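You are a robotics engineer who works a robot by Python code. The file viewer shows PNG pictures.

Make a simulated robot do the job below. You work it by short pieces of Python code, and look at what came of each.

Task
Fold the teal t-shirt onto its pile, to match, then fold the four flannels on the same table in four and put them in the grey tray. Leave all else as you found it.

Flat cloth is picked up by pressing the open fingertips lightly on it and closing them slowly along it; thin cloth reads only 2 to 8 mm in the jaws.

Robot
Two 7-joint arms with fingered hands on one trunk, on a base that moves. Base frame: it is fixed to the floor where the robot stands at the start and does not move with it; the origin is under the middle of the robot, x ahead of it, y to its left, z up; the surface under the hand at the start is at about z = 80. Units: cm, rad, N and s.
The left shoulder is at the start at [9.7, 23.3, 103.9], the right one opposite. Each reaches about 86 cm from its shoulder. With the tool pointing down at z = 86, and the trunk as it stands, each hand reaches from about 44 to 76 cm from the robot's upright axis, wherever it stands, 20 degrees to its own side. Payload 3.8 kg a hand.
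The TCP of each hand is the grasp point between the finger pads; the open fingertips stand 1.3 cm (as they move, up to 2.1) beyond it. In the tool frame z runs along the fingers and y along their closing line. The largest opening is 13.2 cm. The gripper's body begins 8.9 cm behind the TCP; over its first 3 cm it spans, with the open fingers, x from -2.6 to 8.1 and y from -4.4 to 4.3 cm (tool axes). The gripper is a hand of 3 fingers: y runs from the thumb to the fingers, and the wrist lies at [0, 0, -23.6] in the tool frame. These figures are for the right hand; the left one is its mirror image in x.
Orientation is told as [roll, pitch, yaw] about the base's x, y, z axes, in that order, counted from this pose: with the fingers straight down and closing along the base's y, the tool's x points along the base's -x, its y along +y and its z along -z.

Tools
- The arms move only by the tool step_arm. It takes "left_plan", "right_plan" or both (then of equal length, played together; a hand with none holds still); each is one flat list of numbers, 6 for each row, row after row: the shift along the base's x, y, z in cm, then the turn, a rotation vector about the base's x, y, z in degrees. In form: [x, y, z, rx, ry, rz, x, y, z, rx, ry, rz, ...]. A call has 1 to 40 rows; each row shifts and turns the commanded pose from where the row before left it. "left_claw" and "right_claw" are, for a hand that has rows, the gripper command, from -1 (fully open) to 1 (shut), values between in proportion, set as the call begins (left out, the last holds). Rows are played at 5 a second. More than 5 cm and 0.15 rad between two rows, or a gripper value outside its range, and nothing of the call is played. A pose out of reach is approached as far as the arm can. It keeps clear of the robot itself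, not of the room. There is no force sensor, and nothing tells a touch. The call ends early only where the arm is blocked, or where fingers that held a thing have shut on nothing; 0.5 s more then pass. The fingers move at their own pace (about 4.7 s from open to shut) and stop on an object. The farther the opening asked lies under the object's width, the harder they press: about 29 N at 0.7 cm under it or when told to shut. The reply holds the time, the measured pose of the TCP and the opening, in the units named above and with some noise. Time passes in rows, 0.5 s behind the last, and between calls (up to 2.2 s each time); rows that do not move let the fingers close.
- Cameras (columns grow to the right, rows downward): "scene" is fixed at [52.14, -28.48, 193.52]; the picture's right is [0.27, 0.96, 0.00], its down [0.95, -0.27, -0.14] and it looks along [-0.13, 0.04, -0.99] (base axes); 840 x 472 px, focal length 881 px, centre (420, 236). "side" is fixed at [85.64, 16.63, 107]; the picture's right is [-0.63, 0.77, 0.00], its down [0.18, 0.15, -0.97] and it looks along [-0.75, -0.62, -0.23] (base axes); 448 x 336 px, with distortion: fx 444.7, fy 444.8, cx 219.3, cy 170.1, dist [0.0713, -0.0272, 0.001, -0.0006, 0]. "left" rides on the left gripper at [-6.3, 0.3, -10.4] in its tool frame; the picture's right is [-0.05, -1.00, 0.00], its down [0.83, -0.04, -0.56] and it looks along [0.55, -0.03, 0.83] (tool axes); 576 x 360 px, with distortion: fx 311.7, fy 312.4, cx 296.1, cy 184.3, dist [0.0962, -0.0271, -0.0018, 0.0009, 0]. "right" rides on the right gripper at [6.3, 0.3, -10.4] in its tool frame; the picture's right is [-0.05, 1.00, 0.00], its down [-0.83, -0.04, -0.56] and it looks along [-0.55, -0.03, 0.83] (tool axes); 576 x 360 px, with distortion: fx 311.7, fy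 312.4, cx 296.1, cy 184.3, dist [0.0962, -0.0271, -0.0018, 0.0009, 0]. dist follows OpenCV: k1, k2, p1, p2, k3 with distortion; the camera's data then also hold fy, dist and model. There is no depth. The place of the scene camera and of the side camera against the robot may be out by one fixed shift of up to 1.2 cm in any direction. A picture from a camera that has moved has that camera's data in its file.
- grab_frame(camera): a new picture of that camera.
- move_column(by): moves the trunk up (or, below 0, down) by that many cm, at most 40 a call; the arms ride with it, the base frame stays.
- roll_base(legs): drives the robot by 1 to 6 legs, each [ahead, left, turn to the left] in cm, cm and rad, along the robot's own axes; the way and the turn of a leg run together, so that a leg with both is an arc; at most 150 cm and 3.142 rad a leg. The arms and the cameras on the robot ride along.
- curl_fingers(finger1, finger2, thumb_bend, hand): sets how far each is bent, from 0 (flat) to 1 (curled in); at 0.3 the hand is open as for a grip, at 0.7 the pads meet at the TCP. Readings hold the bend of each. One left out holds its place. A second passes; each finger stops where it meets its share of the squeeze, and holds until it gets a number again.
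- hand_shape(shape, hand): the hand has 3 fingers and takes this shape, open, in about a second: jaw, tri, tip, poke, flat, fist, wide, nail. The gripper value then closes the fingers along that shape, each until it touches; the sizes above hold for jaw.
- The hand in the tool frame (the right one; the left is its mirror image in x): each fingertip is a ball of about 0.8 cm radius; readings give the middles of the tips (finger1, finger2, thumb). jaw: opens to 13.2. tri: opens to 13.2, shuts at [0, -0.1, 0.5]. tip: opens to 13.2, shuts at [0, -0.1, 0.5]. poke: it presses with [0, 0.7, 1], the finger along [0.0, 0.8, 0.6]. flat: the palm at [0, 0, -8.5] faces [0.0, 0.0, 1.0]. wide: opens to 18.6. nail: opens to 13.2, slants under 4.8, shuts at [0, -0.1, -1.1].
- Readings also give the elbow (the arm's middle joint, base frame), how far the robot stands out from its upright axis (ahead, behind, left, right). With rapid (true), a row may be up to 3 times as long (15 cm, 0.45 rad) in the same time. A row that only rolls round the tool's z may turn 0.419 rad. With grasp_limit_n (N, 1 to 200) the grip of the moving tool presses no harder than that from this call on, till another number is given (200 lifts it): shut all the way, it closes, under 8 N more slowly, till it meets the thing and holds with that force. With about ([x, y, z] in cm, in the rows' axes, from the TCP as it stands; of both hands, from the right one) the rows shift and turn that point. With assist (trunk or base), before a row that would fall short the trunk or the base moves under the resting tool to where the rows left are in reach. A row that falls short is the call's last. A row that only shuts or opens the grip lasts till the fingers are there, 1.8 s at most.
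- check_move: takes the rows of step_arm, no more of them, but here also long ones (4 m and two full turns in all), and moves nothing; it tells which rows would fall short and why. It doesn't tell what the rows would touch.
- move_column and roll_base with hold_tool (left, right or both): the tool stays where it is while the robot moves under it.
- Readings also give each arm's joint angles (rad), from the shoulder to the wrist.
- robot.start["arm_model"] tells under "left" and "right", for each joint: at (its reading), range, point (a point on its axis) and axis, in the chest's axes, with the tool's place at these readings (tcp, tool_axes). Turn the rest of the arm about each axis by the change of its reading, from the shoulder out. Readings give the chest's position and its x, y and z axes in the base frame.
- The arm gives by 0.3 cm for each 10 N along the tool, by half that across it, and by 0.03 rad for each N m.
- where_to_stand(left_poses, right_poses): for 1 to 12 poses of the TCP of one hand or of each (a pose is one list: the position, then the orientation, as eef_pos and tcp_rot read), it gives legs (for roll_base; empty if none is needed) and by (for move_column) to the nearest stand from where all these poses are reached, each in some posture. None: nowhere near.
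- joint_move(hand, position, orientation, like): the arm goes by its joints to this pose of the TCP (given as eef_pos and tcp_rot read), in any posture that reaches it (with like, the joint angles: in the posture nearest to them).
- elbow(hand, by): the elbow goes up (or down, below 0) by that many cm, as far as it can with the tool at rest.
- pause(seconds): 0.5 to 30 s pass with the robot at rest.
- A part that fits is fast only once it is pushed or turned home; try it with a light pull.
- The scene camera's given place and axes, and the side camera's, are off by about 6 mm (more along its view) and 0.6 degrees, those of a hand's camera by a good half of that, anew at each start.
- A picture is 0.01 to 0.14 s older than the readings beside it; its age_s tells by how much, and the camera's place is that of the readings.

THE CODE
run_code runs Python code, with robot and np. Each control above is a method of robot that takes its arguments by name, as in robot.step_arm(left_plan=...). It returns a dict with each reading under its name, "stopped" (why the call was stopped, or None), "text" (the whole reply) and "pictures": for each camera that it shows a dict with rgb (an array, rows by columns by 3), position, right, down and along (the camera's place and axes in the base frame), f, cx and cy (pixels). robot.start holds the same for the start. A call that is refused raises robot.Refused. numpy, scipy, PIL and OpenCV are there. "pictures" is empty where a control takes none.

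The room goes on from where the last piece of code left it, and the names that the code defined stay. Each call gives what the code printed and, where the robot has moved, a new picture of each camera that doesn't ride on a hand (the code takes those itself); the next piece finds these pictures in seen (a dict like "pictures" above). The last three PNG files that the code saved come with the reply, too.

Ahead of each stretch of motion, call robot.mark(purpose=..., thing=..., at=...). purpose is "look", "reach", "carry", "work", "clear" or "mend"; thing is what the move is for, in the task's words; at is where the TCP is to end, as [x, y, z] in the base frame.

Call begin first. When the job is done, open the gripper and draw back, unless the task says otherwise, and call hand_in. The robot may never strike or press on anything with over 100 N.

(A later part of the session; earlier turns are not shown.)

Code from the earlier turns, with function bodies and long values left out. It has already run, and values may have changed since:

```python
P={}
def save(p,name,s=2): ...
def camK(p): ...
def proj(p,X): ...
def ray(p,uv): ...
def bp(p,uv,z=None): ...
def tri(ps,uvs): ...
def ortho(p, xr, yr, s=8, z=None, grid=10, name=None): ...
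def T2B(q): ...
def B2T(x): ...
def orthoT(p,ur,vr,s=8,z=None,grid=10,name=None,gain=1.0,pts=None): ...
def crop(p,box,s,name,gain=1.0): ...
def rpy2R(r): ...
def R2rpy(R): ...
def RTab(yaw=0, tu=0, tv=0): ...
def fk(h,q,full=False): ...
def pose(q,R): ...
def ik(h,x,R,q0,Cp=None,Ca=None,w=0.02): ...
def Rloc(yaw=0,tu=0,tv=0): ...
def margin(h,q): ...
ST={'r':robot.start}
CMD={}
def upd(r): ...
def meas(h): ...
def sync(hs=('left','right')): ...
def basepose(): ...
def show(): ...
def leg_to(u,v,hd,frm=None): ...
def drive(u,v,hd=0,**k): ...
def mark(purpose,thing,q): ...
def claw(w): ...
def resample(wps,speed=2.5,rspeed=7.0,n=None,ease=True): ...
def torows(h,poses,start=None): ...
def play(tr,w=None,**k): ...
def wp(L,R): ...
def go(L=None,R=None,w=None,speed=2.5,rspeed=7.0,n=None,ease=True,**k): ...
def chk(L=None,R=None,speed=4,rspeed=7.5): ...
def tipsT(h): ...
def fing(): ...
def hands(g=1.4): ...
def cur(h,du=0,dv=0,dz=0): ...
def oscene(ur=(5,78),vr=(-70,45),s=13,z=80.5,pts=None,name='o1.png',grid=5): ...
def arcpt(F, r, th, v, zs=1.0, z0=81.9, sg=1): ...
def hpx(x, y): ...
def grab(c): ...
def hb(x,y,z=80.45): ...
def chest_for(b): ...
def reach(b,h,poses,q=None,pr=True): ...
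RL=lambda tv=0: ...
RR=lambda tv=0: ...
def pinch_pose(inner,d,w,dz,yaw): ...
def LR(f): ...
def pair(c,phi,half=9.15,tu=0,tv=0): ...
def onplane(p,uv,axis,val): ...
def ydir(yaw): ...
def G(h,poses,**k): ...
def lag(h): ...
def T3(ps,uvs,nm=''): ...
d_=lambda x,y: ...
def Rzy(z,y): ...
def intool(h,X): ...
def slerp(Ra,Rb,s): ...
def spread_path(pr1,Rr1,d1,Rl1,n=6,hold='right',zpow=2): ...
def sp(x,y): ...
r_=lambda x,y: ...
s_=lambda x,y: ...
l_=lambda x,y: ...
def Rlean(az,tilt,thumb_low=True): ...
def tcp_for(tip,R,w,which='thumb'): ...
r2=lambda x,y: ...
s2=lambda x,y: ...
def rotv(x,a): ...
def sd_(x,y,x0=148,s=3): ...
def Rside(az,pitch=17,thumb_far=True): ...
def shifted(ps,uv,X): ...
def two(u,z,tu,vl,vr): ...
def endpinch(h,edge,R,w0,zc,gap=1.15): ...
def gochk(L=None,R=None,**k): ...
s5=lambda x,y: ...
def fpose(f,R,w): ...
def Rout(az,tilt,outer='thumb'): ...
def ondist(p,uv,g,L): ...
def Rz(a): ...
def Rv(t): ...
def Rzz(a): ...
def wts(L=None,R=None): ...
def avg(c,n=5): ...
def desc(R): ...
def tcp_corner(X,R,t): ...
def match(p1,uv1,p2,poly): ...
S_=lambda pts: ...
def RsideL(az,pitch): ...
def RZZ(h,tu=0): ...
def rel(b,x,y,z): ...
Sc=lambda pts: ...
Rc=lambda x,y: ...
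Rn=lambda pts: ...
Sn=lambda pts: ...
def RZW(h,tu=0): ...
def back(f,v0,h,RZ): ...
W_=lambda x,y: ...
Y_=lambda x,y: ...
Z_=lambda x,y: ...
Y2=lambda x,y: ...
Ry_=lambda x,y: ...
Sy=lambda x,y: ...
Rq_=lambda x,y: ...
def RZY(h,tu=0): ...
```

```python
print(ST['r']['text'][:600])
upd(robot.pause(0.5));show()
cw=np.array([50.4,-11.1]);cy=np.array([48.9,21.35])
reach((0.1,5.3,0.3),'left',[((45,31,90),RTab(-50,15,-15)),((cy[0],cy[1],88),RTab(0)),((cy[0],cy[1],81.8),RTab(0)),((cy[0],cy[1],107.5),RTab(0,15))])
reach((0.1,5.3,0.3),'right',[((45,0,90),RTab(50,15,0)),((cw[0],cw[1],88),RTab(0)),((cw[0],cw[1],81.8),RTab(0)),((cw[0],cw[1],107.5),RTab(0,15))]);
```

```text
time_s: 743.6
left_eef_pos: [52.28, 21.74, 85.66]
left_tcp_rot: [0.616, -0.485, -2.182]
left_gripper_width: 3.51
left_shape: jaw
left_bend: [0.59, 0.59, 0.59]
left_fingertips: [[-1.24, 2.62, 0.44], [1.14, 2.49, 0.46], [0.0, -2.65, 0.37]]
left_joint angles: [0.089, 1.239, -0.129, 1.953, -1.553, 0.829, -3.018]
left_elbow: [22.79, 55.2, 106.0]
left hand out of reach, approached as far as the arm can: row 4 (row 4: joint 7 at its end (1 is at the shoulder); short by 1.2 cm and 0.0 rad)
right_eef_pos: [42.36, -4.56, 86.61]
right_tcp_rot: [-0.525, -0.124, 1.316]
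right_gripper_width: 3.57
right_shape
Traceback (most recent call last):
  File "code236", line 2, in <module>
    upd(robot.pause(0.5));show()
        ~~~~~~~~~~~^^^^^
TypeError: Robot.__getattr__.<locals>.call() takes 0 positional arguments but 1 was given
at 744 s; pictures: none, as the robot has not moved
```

```python
sync()
cw=np.array([50.4,-11.1]);cy=np.array([48.9,21.35])
reach((0.1,5.3,0.3),'left',[((45,31,90),RTab(-50,15,-15)),((cy[0],cy[1],88),RTab(0)),((cy[0],cy[1],81.8),RTab(0)),((cy[0],cy[1],107.5),RTab(0,15))])
reach((0.1,5.3,0.3),'right',[((45,0,90),RTab(50,15,0)),((cw[0],cw[1],88),RTab(0)),((cw[0],cw[1],81.8),RTab(0)),((cw[0],cw[1],107.5),RTab(0,15))]);
Lp=[((45,31,89.5),RTab(-50,15,-15)),((cy[0],cy[1],87.5),RTab(0))]
Rp=[((45,0,89.5),RTab(50,15,0)),((cw[0],cw[1],87.5),RTab(0))]
chk(Lp,Rp);
```

```text
l [45 31 90] err 0.00 marg 0.48 [ 0.66  1.12 -0.4   2.03 -1.89  1.45 -1.61] elbow [ 17.  56. 106.]
l [49. 21. 88.] err 0.00 marg 0.13 [ 1.07  0.67 -0.67  1.62 -2.05  1.87 -0.67] elbow [ 29.  42. 104.]
l [49. 21. 82.] err 0.00 marg 0.25 [ 1.    0.64 -0.73  1.56 -2.13  1.75 -0.71] elbow [ 28.  42. 102.]
l [ 49.  21. 108.] err 0.00 marg 0.03 [ 1.4   0.87 -0.63  1.86 -1.83  1.98 -0.46] elbow [ 31.  45. 116.]
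r [45  0 90] err 0.00 marg 0.53 [ 2.11  0.67 -2.04  1.92 -1.64  0.86  2.37] elbow [ 33. -23. 132.]
r [ 50. -11.  88.] err 0.00 marg 0.51 [ 1.92  0.85 -2.    1.57 -1.22  0.99  2.5 ] elbow [ 33. -30. 127.]
r [ 50. -11.  82.] err 0.00 marg 0.49 [ 1.81  0.78 -2.03  1.5  -1.28  0.9   2.51] elbow [ 34. -29. 123.]
r [ 50. -11. 108.] err 0.00 marg 0.36 [ 2.25  1.1  -1.87  1.81 -1.29  1.18  2.64] elbow [ 26. -34. 137.]
every row is in reach
left fingertips at the last pose, as now bent (base frame): [[55.2, 6.7, 87.0], [52.9, 7.4, 87.0], [52.4, 2.1, 87.1]]
right fingertips at the last pose, as now bent (base frame): [[43.9, -23.9, 86.9], [46.2, -24.6, 86.9], [43.3, -29.2, 87.0]]
at 744 s; pictures: scene, side
```

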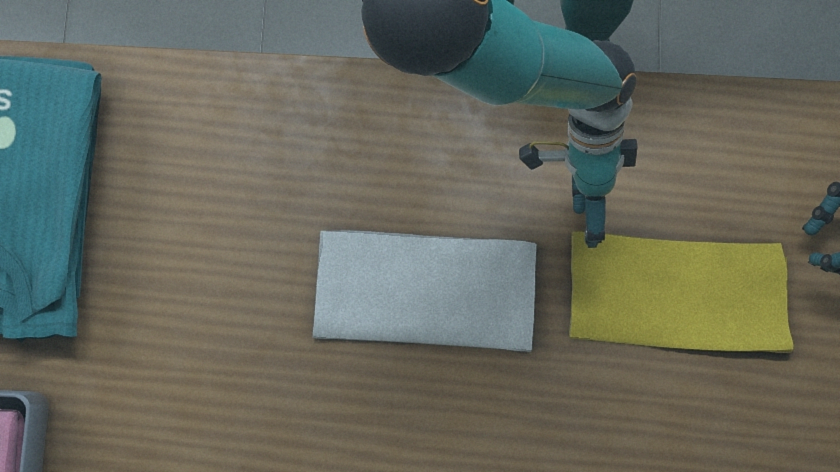

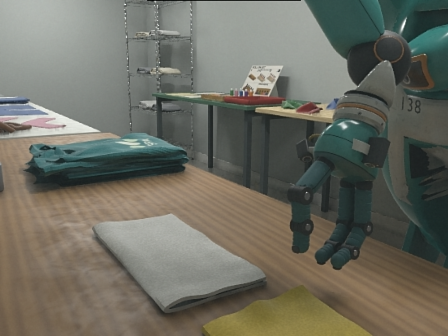

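```python
mark('reach','white and yellow flannels',(cw[0],cw[1],81.8))
go(Lp,Rp,w=3.5,speed=2.8,rspeed=8)
show()
hands(1.3)
```

```text
left [48.9  21.32 87.51] cmd [48.9  21.35 87.5 ] z [-0.    0.01 -1.  ] y [-0.    1.    0.01] w 3.51 q [ 1.17  0.77 -0.86  1.63 -1.92  1.74 -0.6 ]
right [ 50.45 -11.07  87.45] cmd [ 50.4 -11.1  87.5] z [-0. -0. -1.] y [ 0.  1. -0.] w 3.57 q [ 1.97  0.82 -2.09  1.56 -1.16  0.93  2.47]
base [0.1 5.3 0.3] t 747.3 chest [0.85, 5.03, 117.46]
at 747 s; pictures: scene, side, hands.png
```

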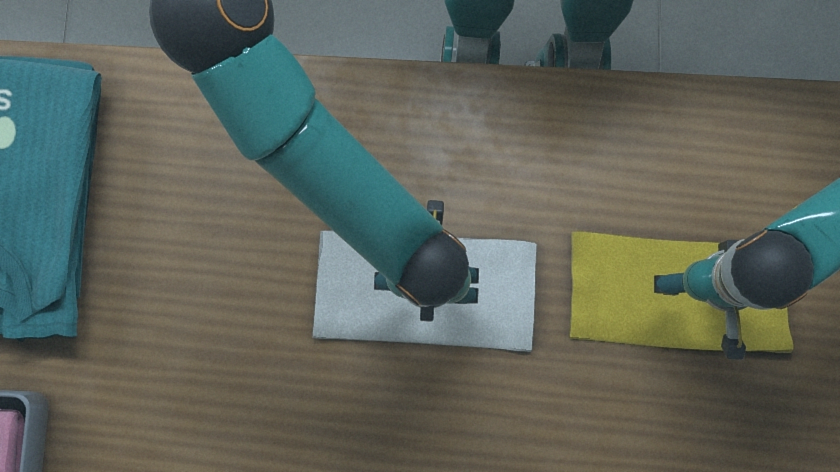

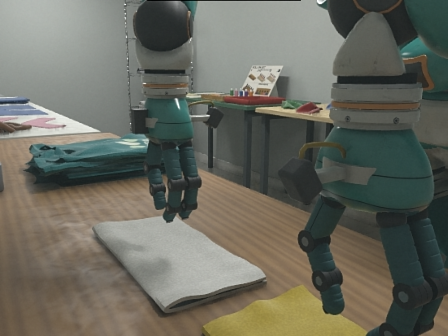

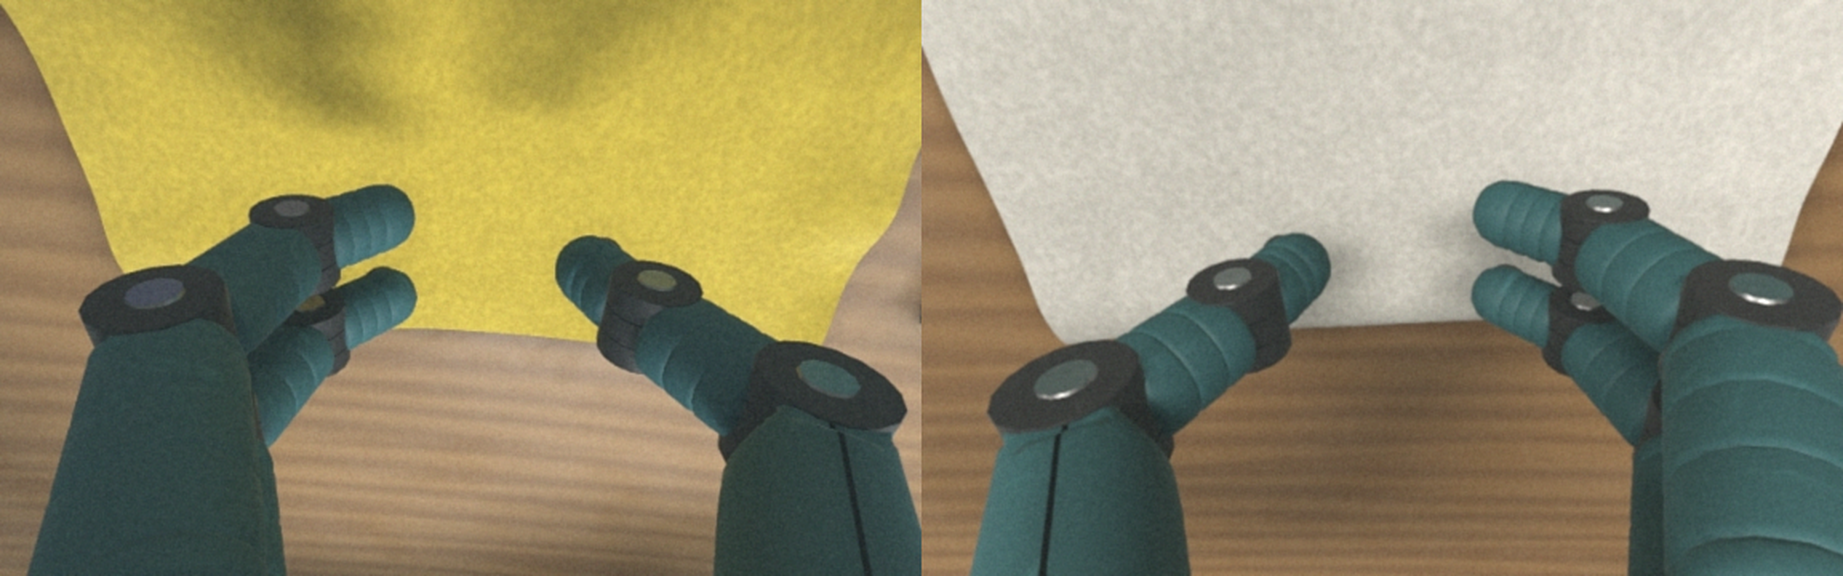

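```python
print('yellow left end',[hb(*p,80.9).tolist() for p in [(30,42),(70,140),(100,215),(122,272)]])
print('yellow right end',[hb(*p,80.8).tolist() for p in [(919,152),(880,235),(845,290),(825,340)]])
print('yellow near edge',[hb(*p,80.7).tolist() for p in [(405,328),(595,341)]])
print('white right end',[hb(*p,80.4).tolist() for p in [(925,55),(980,180),(1040,310),(1065,342)]])
print('white left end',[hb(*p,80.4).tolist() for p in [(1841,125),(1805,200),(1783,262)]])
print('white far edge',[hb(*p,80.3).tolist() for p in [(1292,328),(1485,321)]])
print(tipsT('left'),tipsT('right'))
```

```text
yellow left end [[51.97, 34.62, 80.9], [49.15, 34.66, 80.9], [46.51, 34.7, 80.9], [44.14, 34.75, 80.9]]
yellow right end [[50.17, 6.98, 80.8], [47.19, 6.68, 80.8], [44.81, 6.79, 80.8], [42.34, 6.46, 80.8]]
yellow near edge [[41.85, 24.06, 80.7], [41.62, 15.78, 80.7]]
white right end [[46.29, -25.13, 80.4], [50.19, -25.58, 80.4], [55.73, -26.06, 80.4], [57.45, -25.77, 80.4]]
white left end [[49.89, 3.54, 80.4], [52.47, 3.47, 80.4], [55.01, 3.67, 80.4]]
white far edge [[57.31, -15.96, 80.3], [57.36, -7.48, 80.3]]
[[50.13583472 23.93857296 87.08572783]
 [47.75589167 23.80765598 87.06494819]
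 [48.89813638 18.66770682 87.12410676]] [[ 49.2556564   -8.63519021  86.98511301]
 [ 51.63576652  -8.49906151  86.92993334]
 [ 50.48778161 -13.80682945  87.08814238]]
at 747 s; pictures: none, as the robot has not moved
```

```python
for h,pts in (('left',[(384,214),(387,297),(588,270)]),('right',[(1503,212),(1502,296),(1298,268)])):
    T=tipsT(h)
    for p in pts:
        b=hb(*p,float(T[0][2]))
        i=np.argmin(np.linalg.norm(T-b,axis=1))
        print(h,p,b,(hb(*p,float(T[i][2]))-T[i]).round(2))
crop(P['scene'],(620,230,800,370),6,'c1.png',1.5)
```

```text
left (384, 214) [50.13 23.57 87.09] [-0.01 -0.37  0.  ]
left (387, 297) [47.8  23.61 87.09] [ 0.02 -0.2  -0.  ]
left (588, 270) [48.89 18.56 87.09] [ 0.01 -0.09 -0.  ]
right (1503, 212) [49.16 -8.42 86.99] [-0.1   0.22  0.  ]
right (1502, 296) [51.53 -8.29 86.99] [-0.07  0.23  0.  ]
right (1298, 268) [ 50.41 -13.47  86.99] [-0.14  0.37  0.  ]
at 747 s; pictures: c1.png
```

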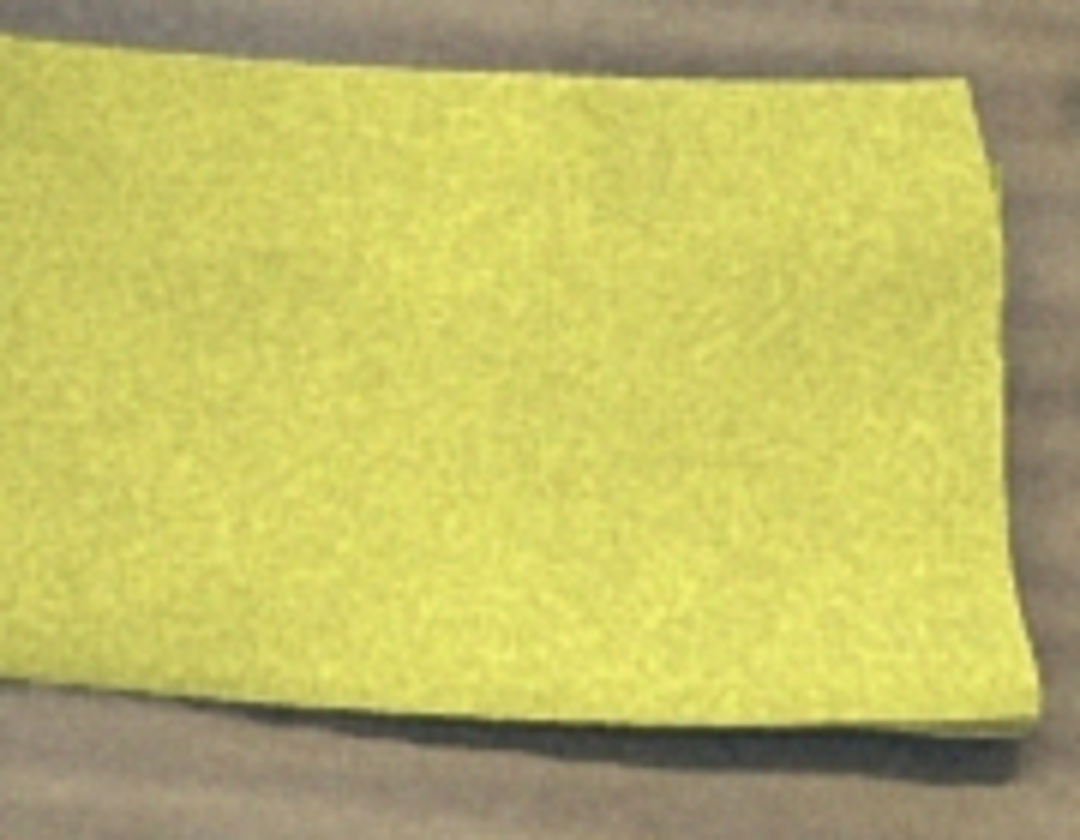

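```python
cw=np.array([50.4,-11.25]);cy=np.array([48.9,21.1])
go([((cy[0],cy[1],81.85),RTab(0))],[((cw[0],cw[1],81.55),RTab(0))],speed=1.3)
show()
hands(1.3)
print(tipsT('left').round(2),tipsT('right').round(2))
```

```text
left [48.92 21.13 82.04] cmd [48.9  21.1  81.85] z [ 0.  0. -1.] y [0. 1. 0.] w 3.57 q [ 1.11  0.73 -0.92  1.57 -1.99  1.63 -0.64]
right [ 50.42 -11.14  81.78] cmd [ 50.4  -11.25  81.55] z [ 0. -0. -1.] y [ 0.  1. -0.] w 3.57 q [ 1.86  0.75 -2.12  1.5  -1.21  0.85  2.48]
base [0.1 5.3 0.3] t 749.2 chest [0.75, 5.06, 117.48]
[[50.16 23.75 81.62]
 [47.74 23.76 81.57]
 [48.85 18.5  81.68]] [[ 49.22  -8.71  81.31]
 [ 51.63  -8.59  81.25]
 [ 50.45 -13.88  81.42]]
at 749 s; pictures: scene, side, hands.png
```

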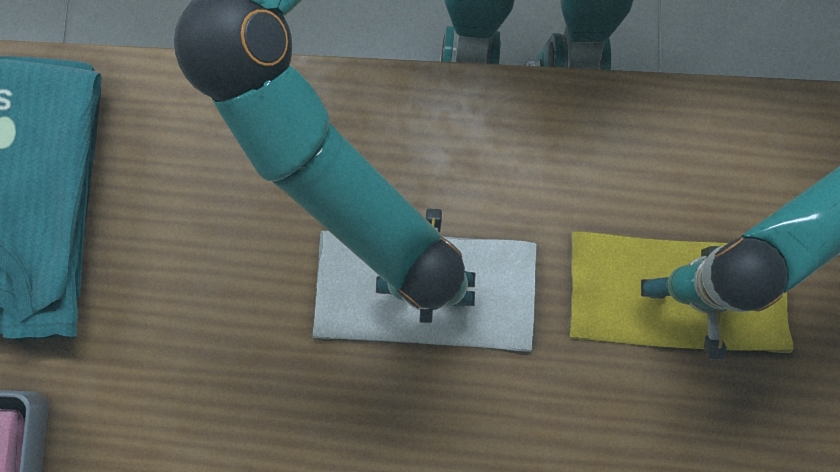

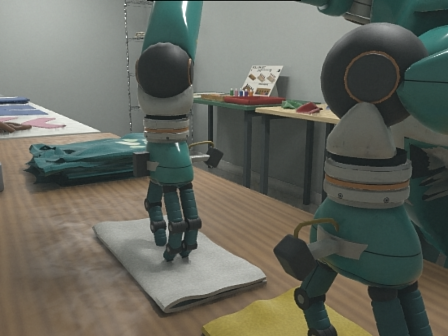

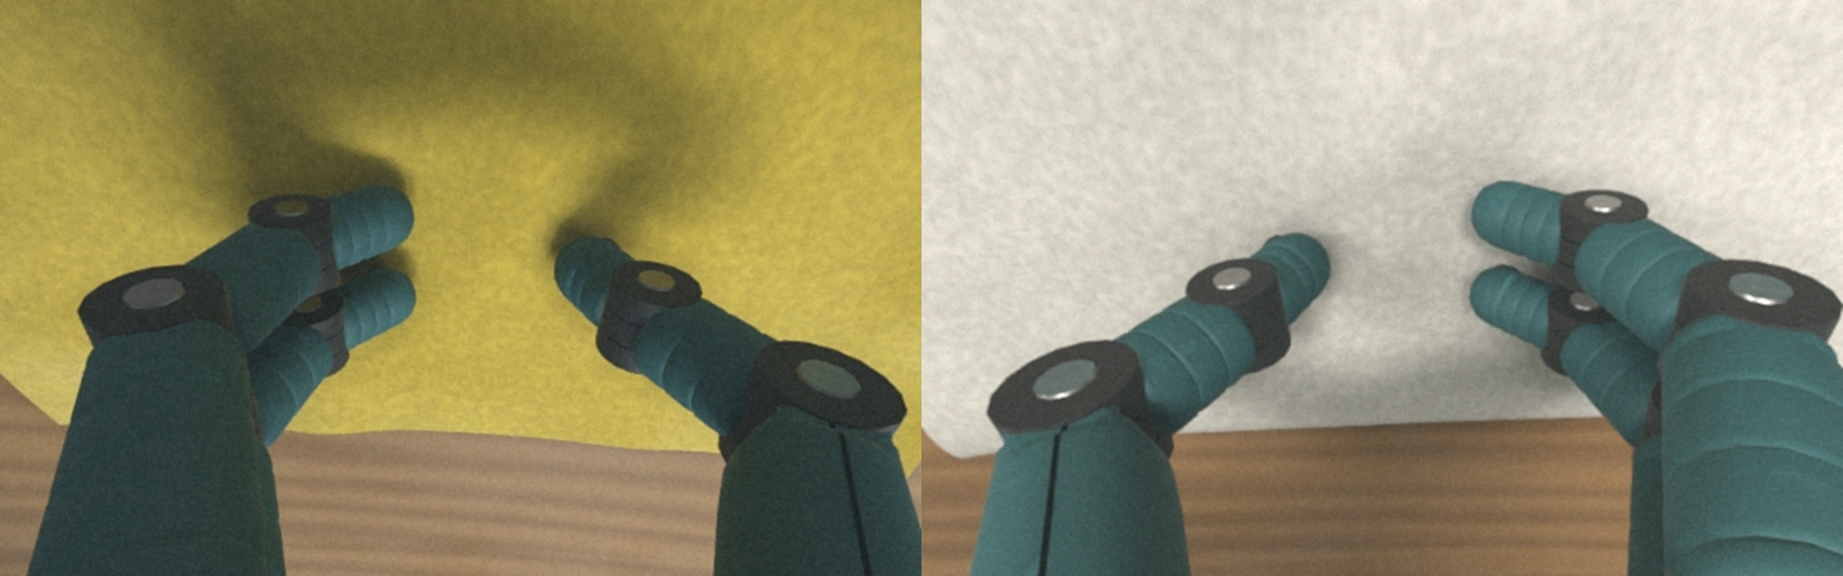

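```python
go([CMD['left']],[CMD['right']],w=0,n=8)
show()
hands(1.3)
oscene((35,62),(-30,42),s=20,z=80.6)
```

```text
left [48.94 21.12 82.08] cmd [48.9  21.1  81.85] z [ 0.  0. -1.] y [0. 1. 0.] w 0.0 q [ 1.11  0.73 -0.92  1.57 -1.99  1.63 -0.64]
right [ 50.49 -11.11  81.85] cmd [ 50.4  -11.25  81.55] z [ 0. -0. -1.] y [ 0.  1. -0.] w 0.0 q [ 1.86  0.75 -2.12  1.5  -1.21  0.85  2.49]
base [0.1 5.3 0.3] t 752.9 chest [0.79, 5.05, 117.46]
at 753 s; pictures: scene, side, hands.png, o1.png
```

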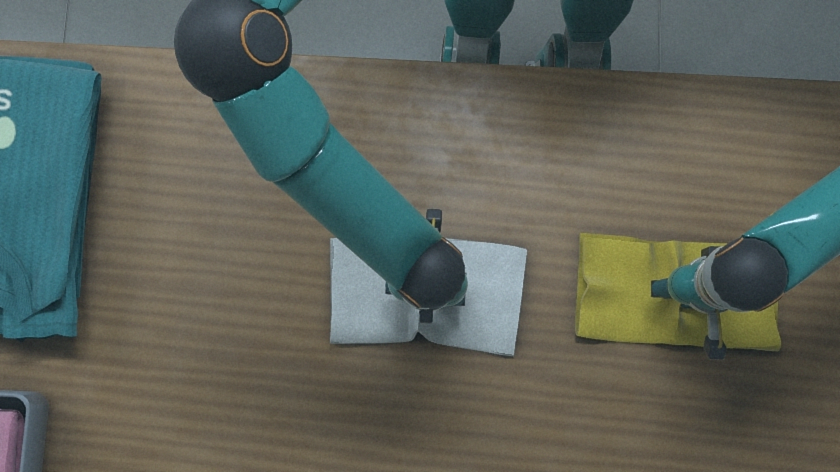

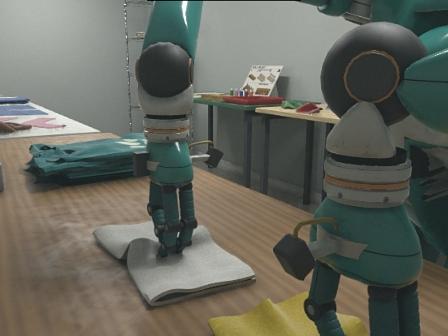

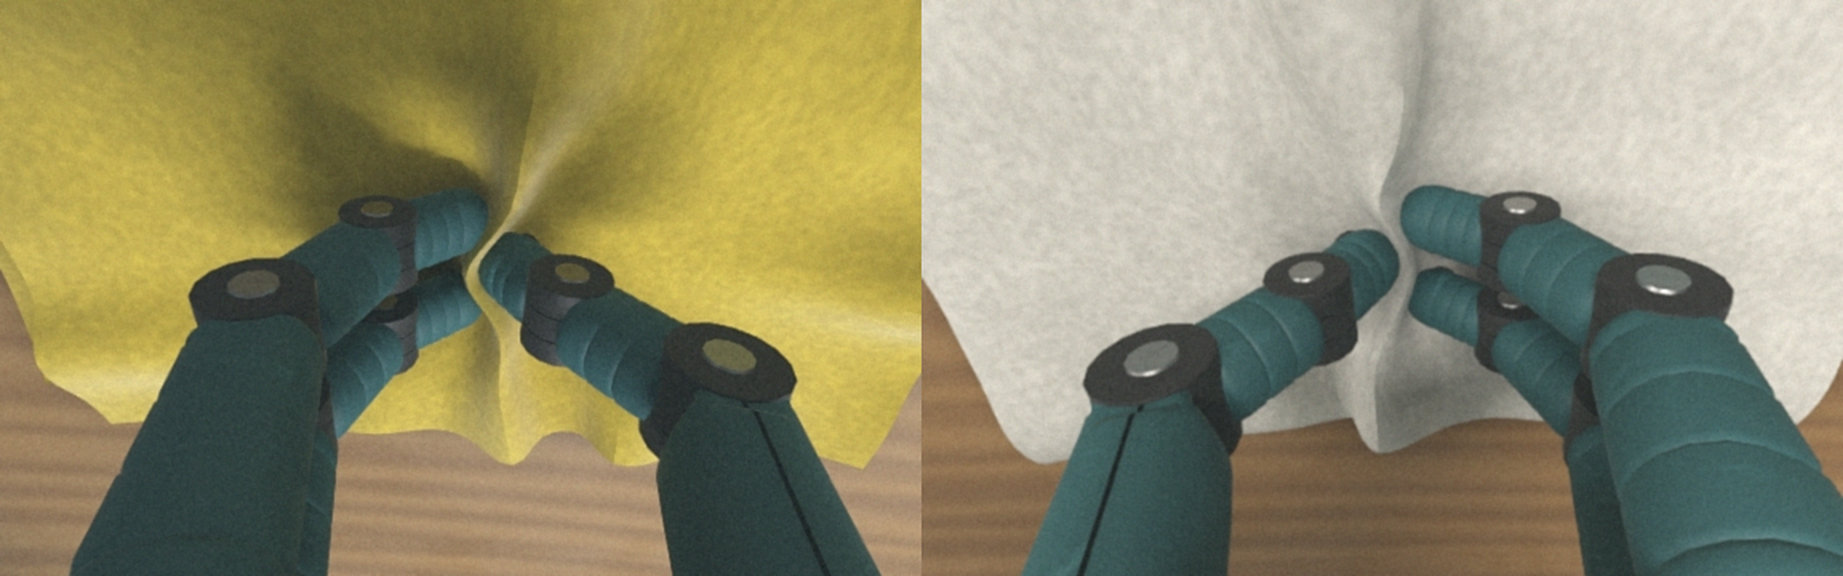

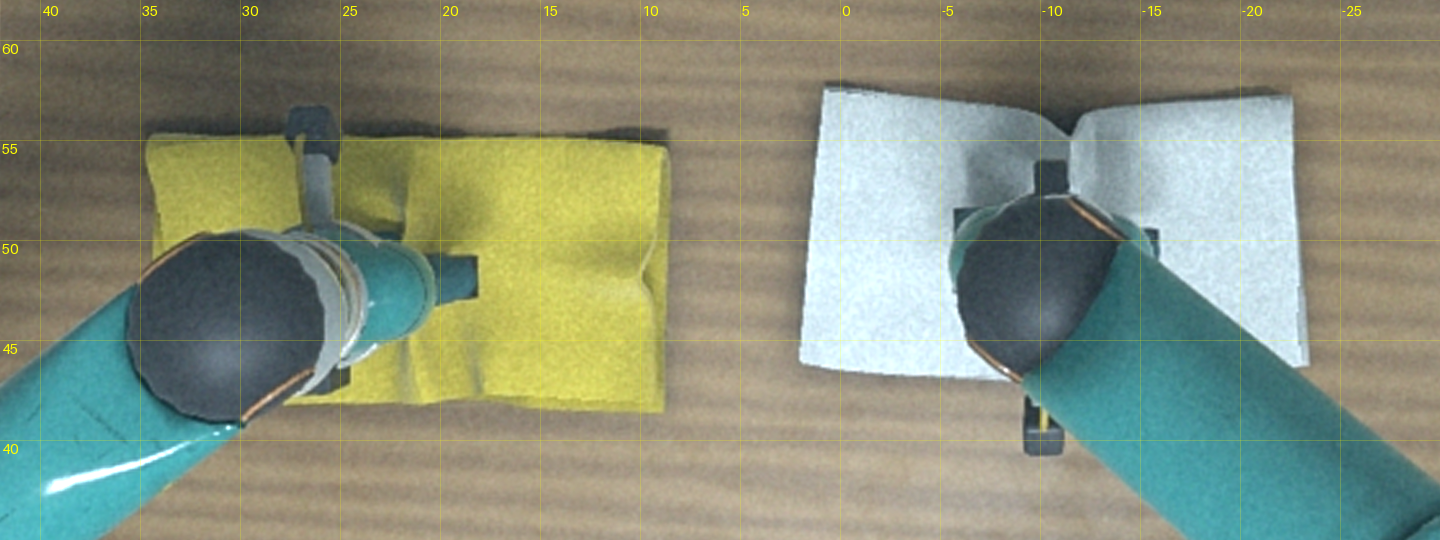

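```python
r=ST['r']
for h in ('left','right'): print(h,r[h+'_bend'],r[h+'_fingertips'],r[h+'_gripper_width'])
avg('left',4);avg('right',4);avg('side',4);avg('scene',4)
crop(P['left'],(220,60,420,320),4,'c1.png',1.5)
crop(P['right'],(200,60,400,320),4,'c2.png',1.1)
crop(P['side'],(80,200,400,336),4,'c3.png',1.5)
```

```text
left [0.7, 0.7, 0.7] [[-1.19, 0.69, 0.58], [1.23, 0.7, 0.55], [0.09, -0.67, 0.38]] 0.0
right [0.7, 0.7, 0.7] [[1.25, 0.81, 0.48], [-1.19, 0.84, 0.59], [-0.02, -0.88, 0.38]] 0.0
at 753 s; pictures: c1.png, c2.png, c3.png
```

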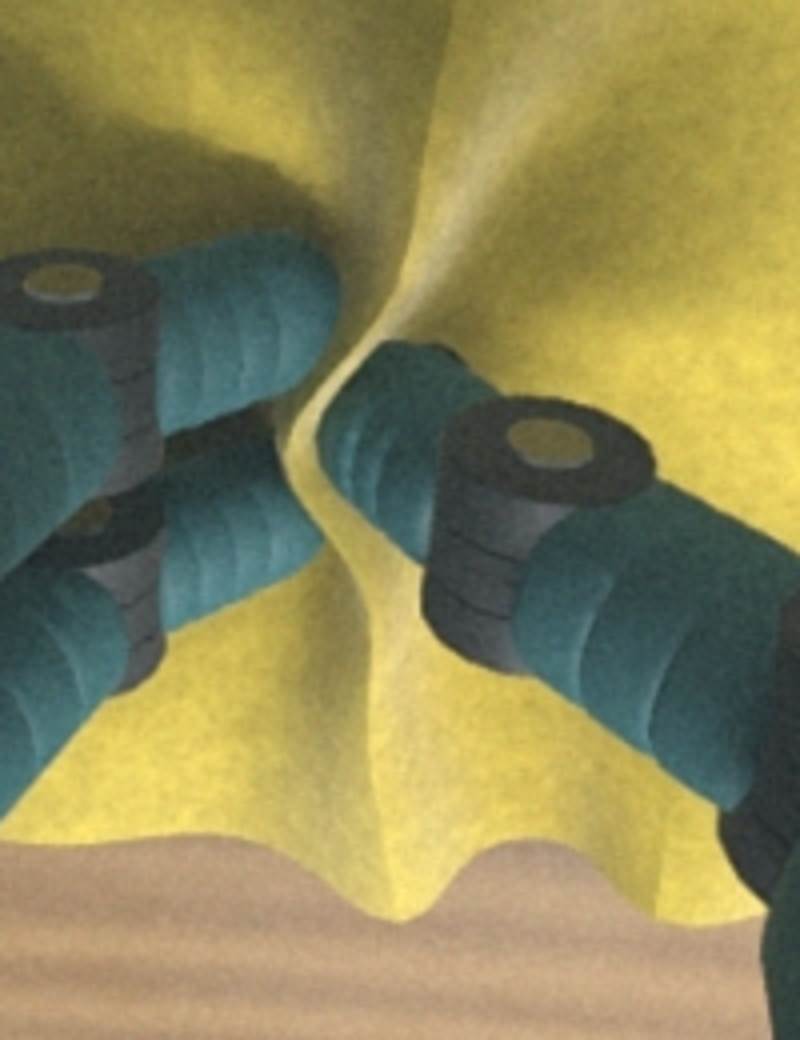

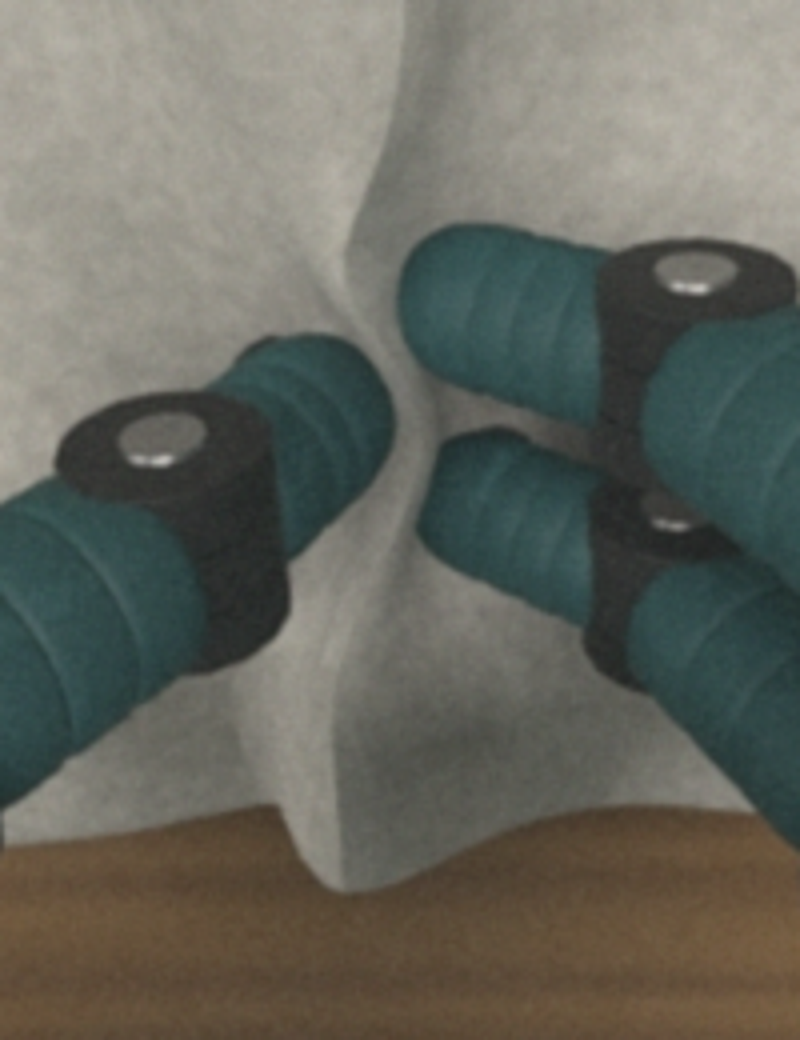

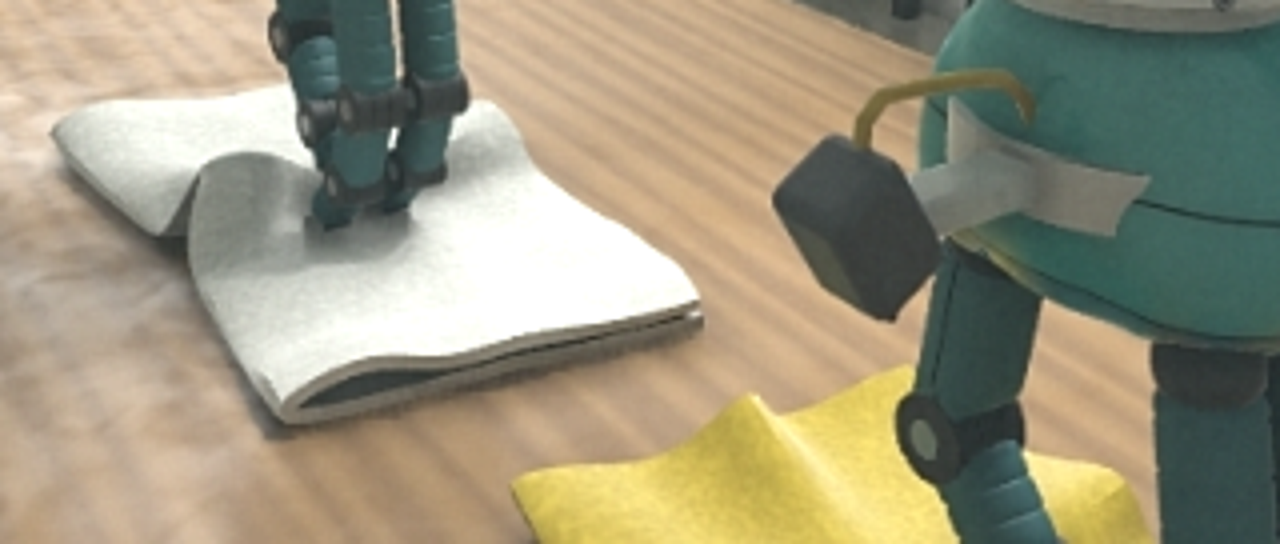

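```python
crop(P['scene'],(560,215,800,375),6,'c1.png',1.6)
crop(P['left'],(0,0,576,360),2.5,'c2.png',1.5)
```

```text
at 753 s; pictures: c1.png, c2.png
```

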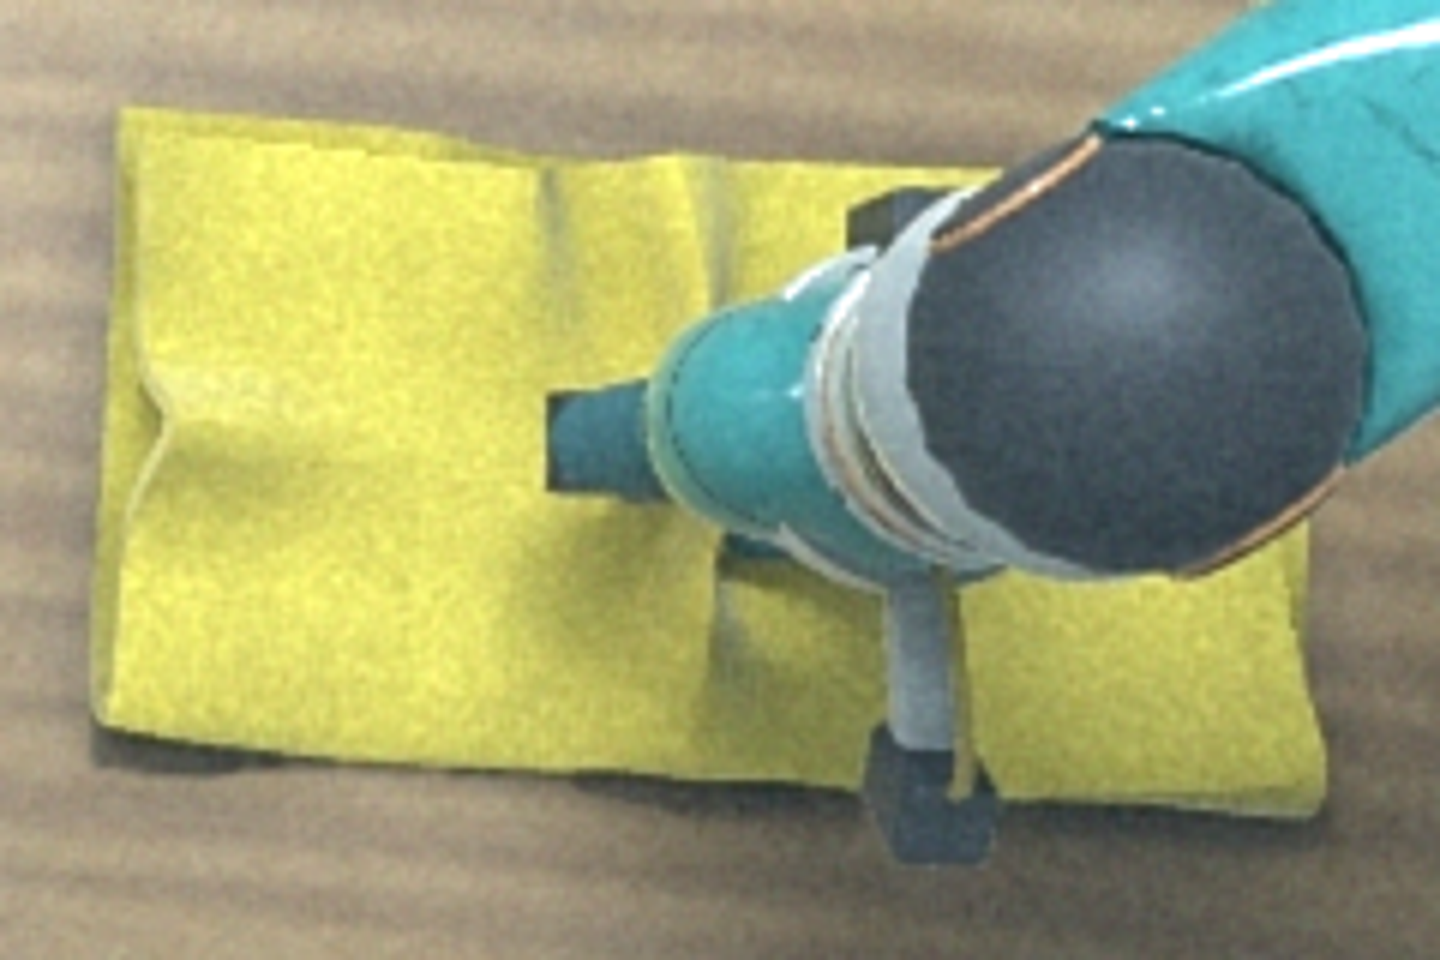

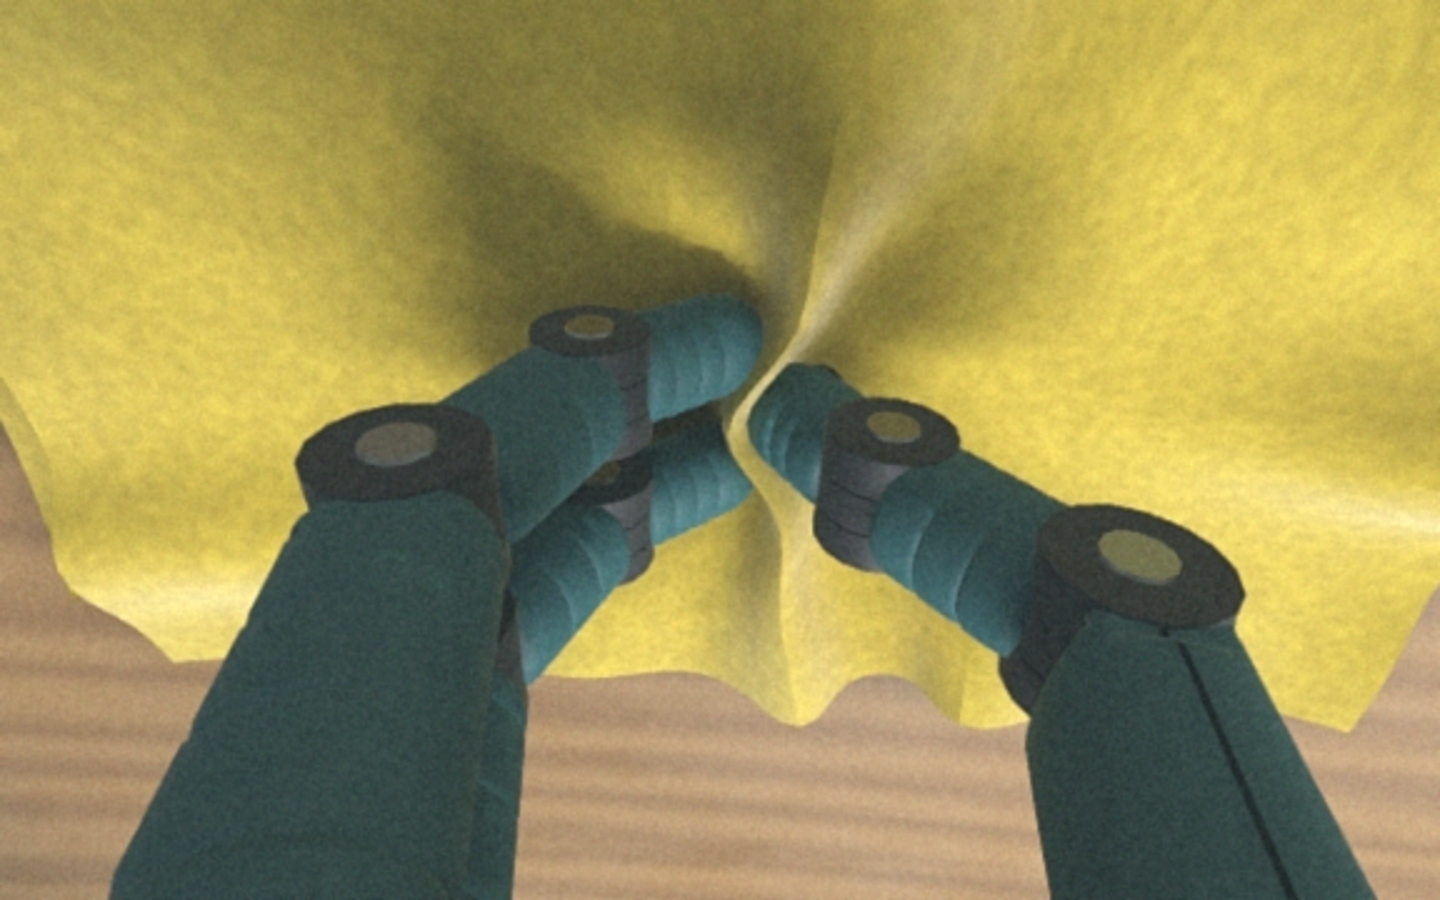

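```python
mark('mend','yellow flannel',(cy[0],cy[1],81.9))
go([CMD['left']],None,w={'left':4.2},n=8)
show()
print(ST['r']['left_fingertips'])
hands(1.3)
avg('scene',3);crop(P['scene'],(560,215,800,375),6,'c1.png',1.6)
```

```text
left [48.93 21.13 82.05] cmd [48.9  21.1  81.85] z [ 0.  0. -1.] y [-0.  1.  0.] w 1.8 q [ 1.11  0.73 -0.92  1.57 -1.99  1.63 -0.64]
right [ 50.49 -11.11  81.85] cmd [ 50.4  -11.25  81.55] z [ 0. -0. -1.] y [ 0.  1. -0.] w 0.0 q [ 1.86  0.75 -2.12  1.5  -1.21  0.85  2.49]
base [0.1 5.3 0.3] t 755.6 chest [0.79, 5.05, 117.46]
[[-1.11, 1.41, 0.44], [1.24, 1.44, 0.46], [-0.1, -1.57, 0.27]]
at 756 s; pictures: scene, side, hands.png, c1.png
```

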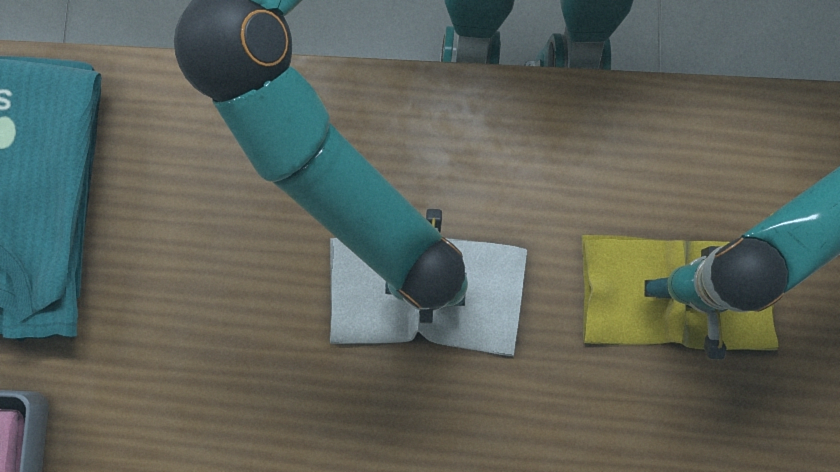

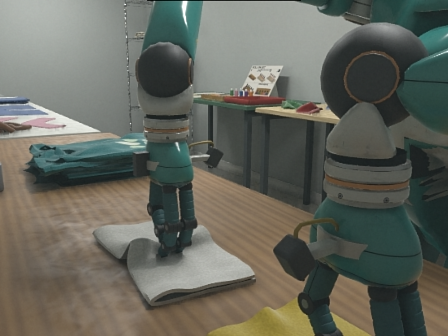

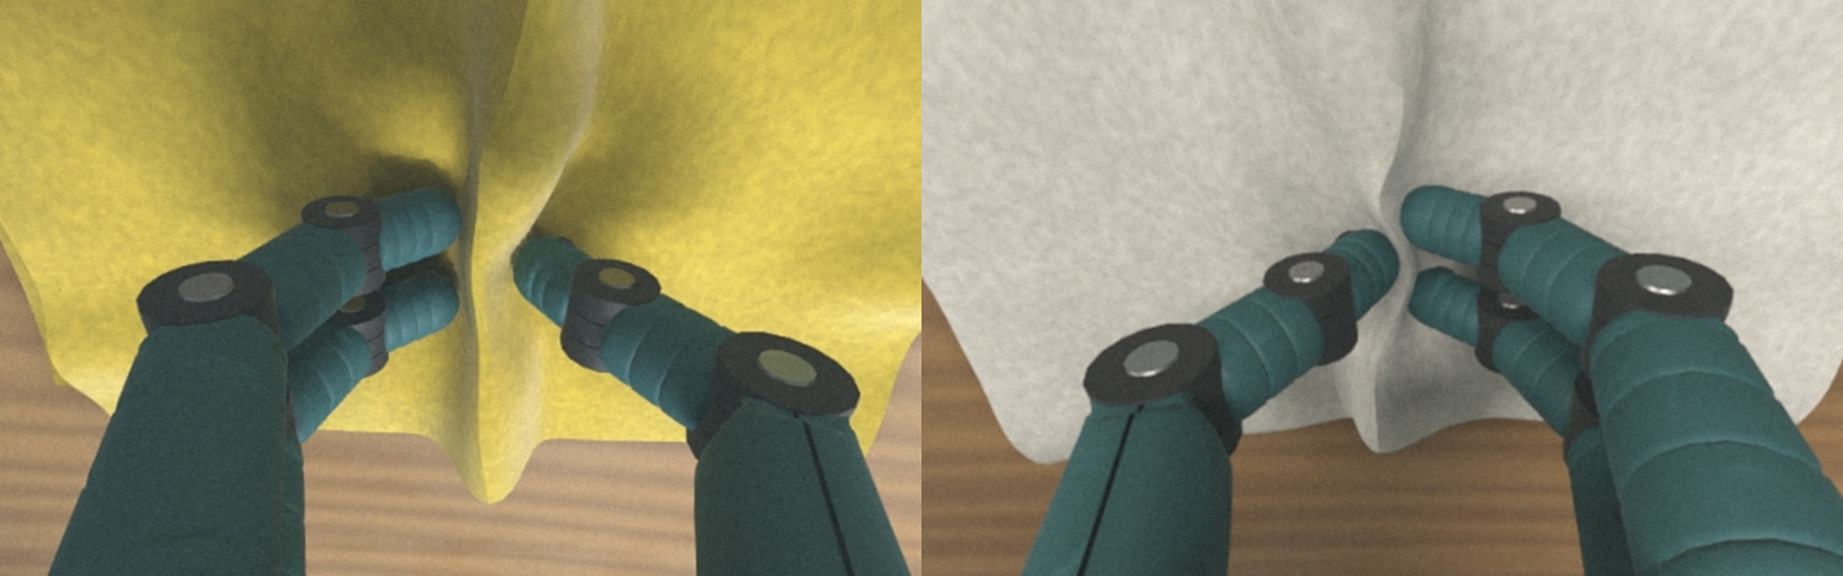

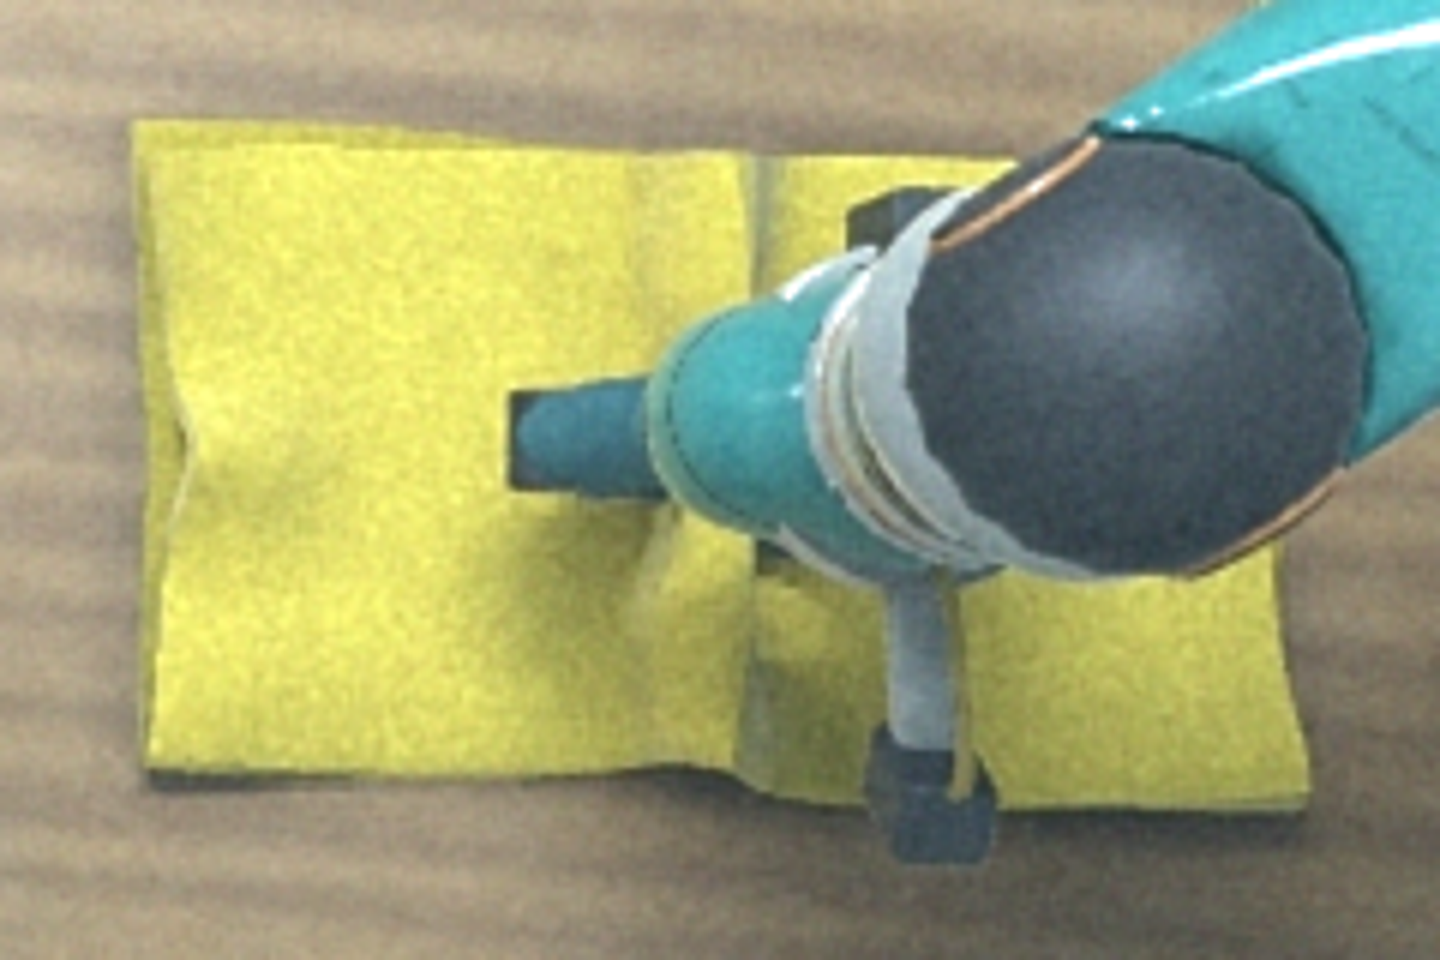

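```python
mark('work','yellow flannel',(cy[0],cy[1],81.9))
go([CMD['left']],None,w={'left':0},n=6)
show()
print(ST['r']['left_fingertips'])
hands(1.3)
avg('scene',3);crop(P['scene'],(560,215,800,375),6,'c1.png',1.6)
```

```text
left [48.91 21.16 82.02] cmd [48.9  21.1  81.85] z [ 0.  0. -1.] y [0. 1. 0.] w 1.38 q [ 1.11  0.73 -0.92  1.57 -1.99  1.63 -0.64]
right [ 50.49 -11.11  81.85] cmd [ 50.4  -11.25  81.55] z [ 0. -0. -1.] y [ 0.  1. -0.] w 0.0 q [ 1.86  0.75 -2.12  1.5  -1.21  0.85  2.49]
base [0.1 5.3 0.3] t 757.2 chest [0.79, 5.05, 117.46]
[[-1.23, 1.0, 0.24], [1.1, 1.04, 0.27], [-0.03, -1.09, 0.19]]
at 757 s; pictures: scene, side, hands.png, c1.png
```

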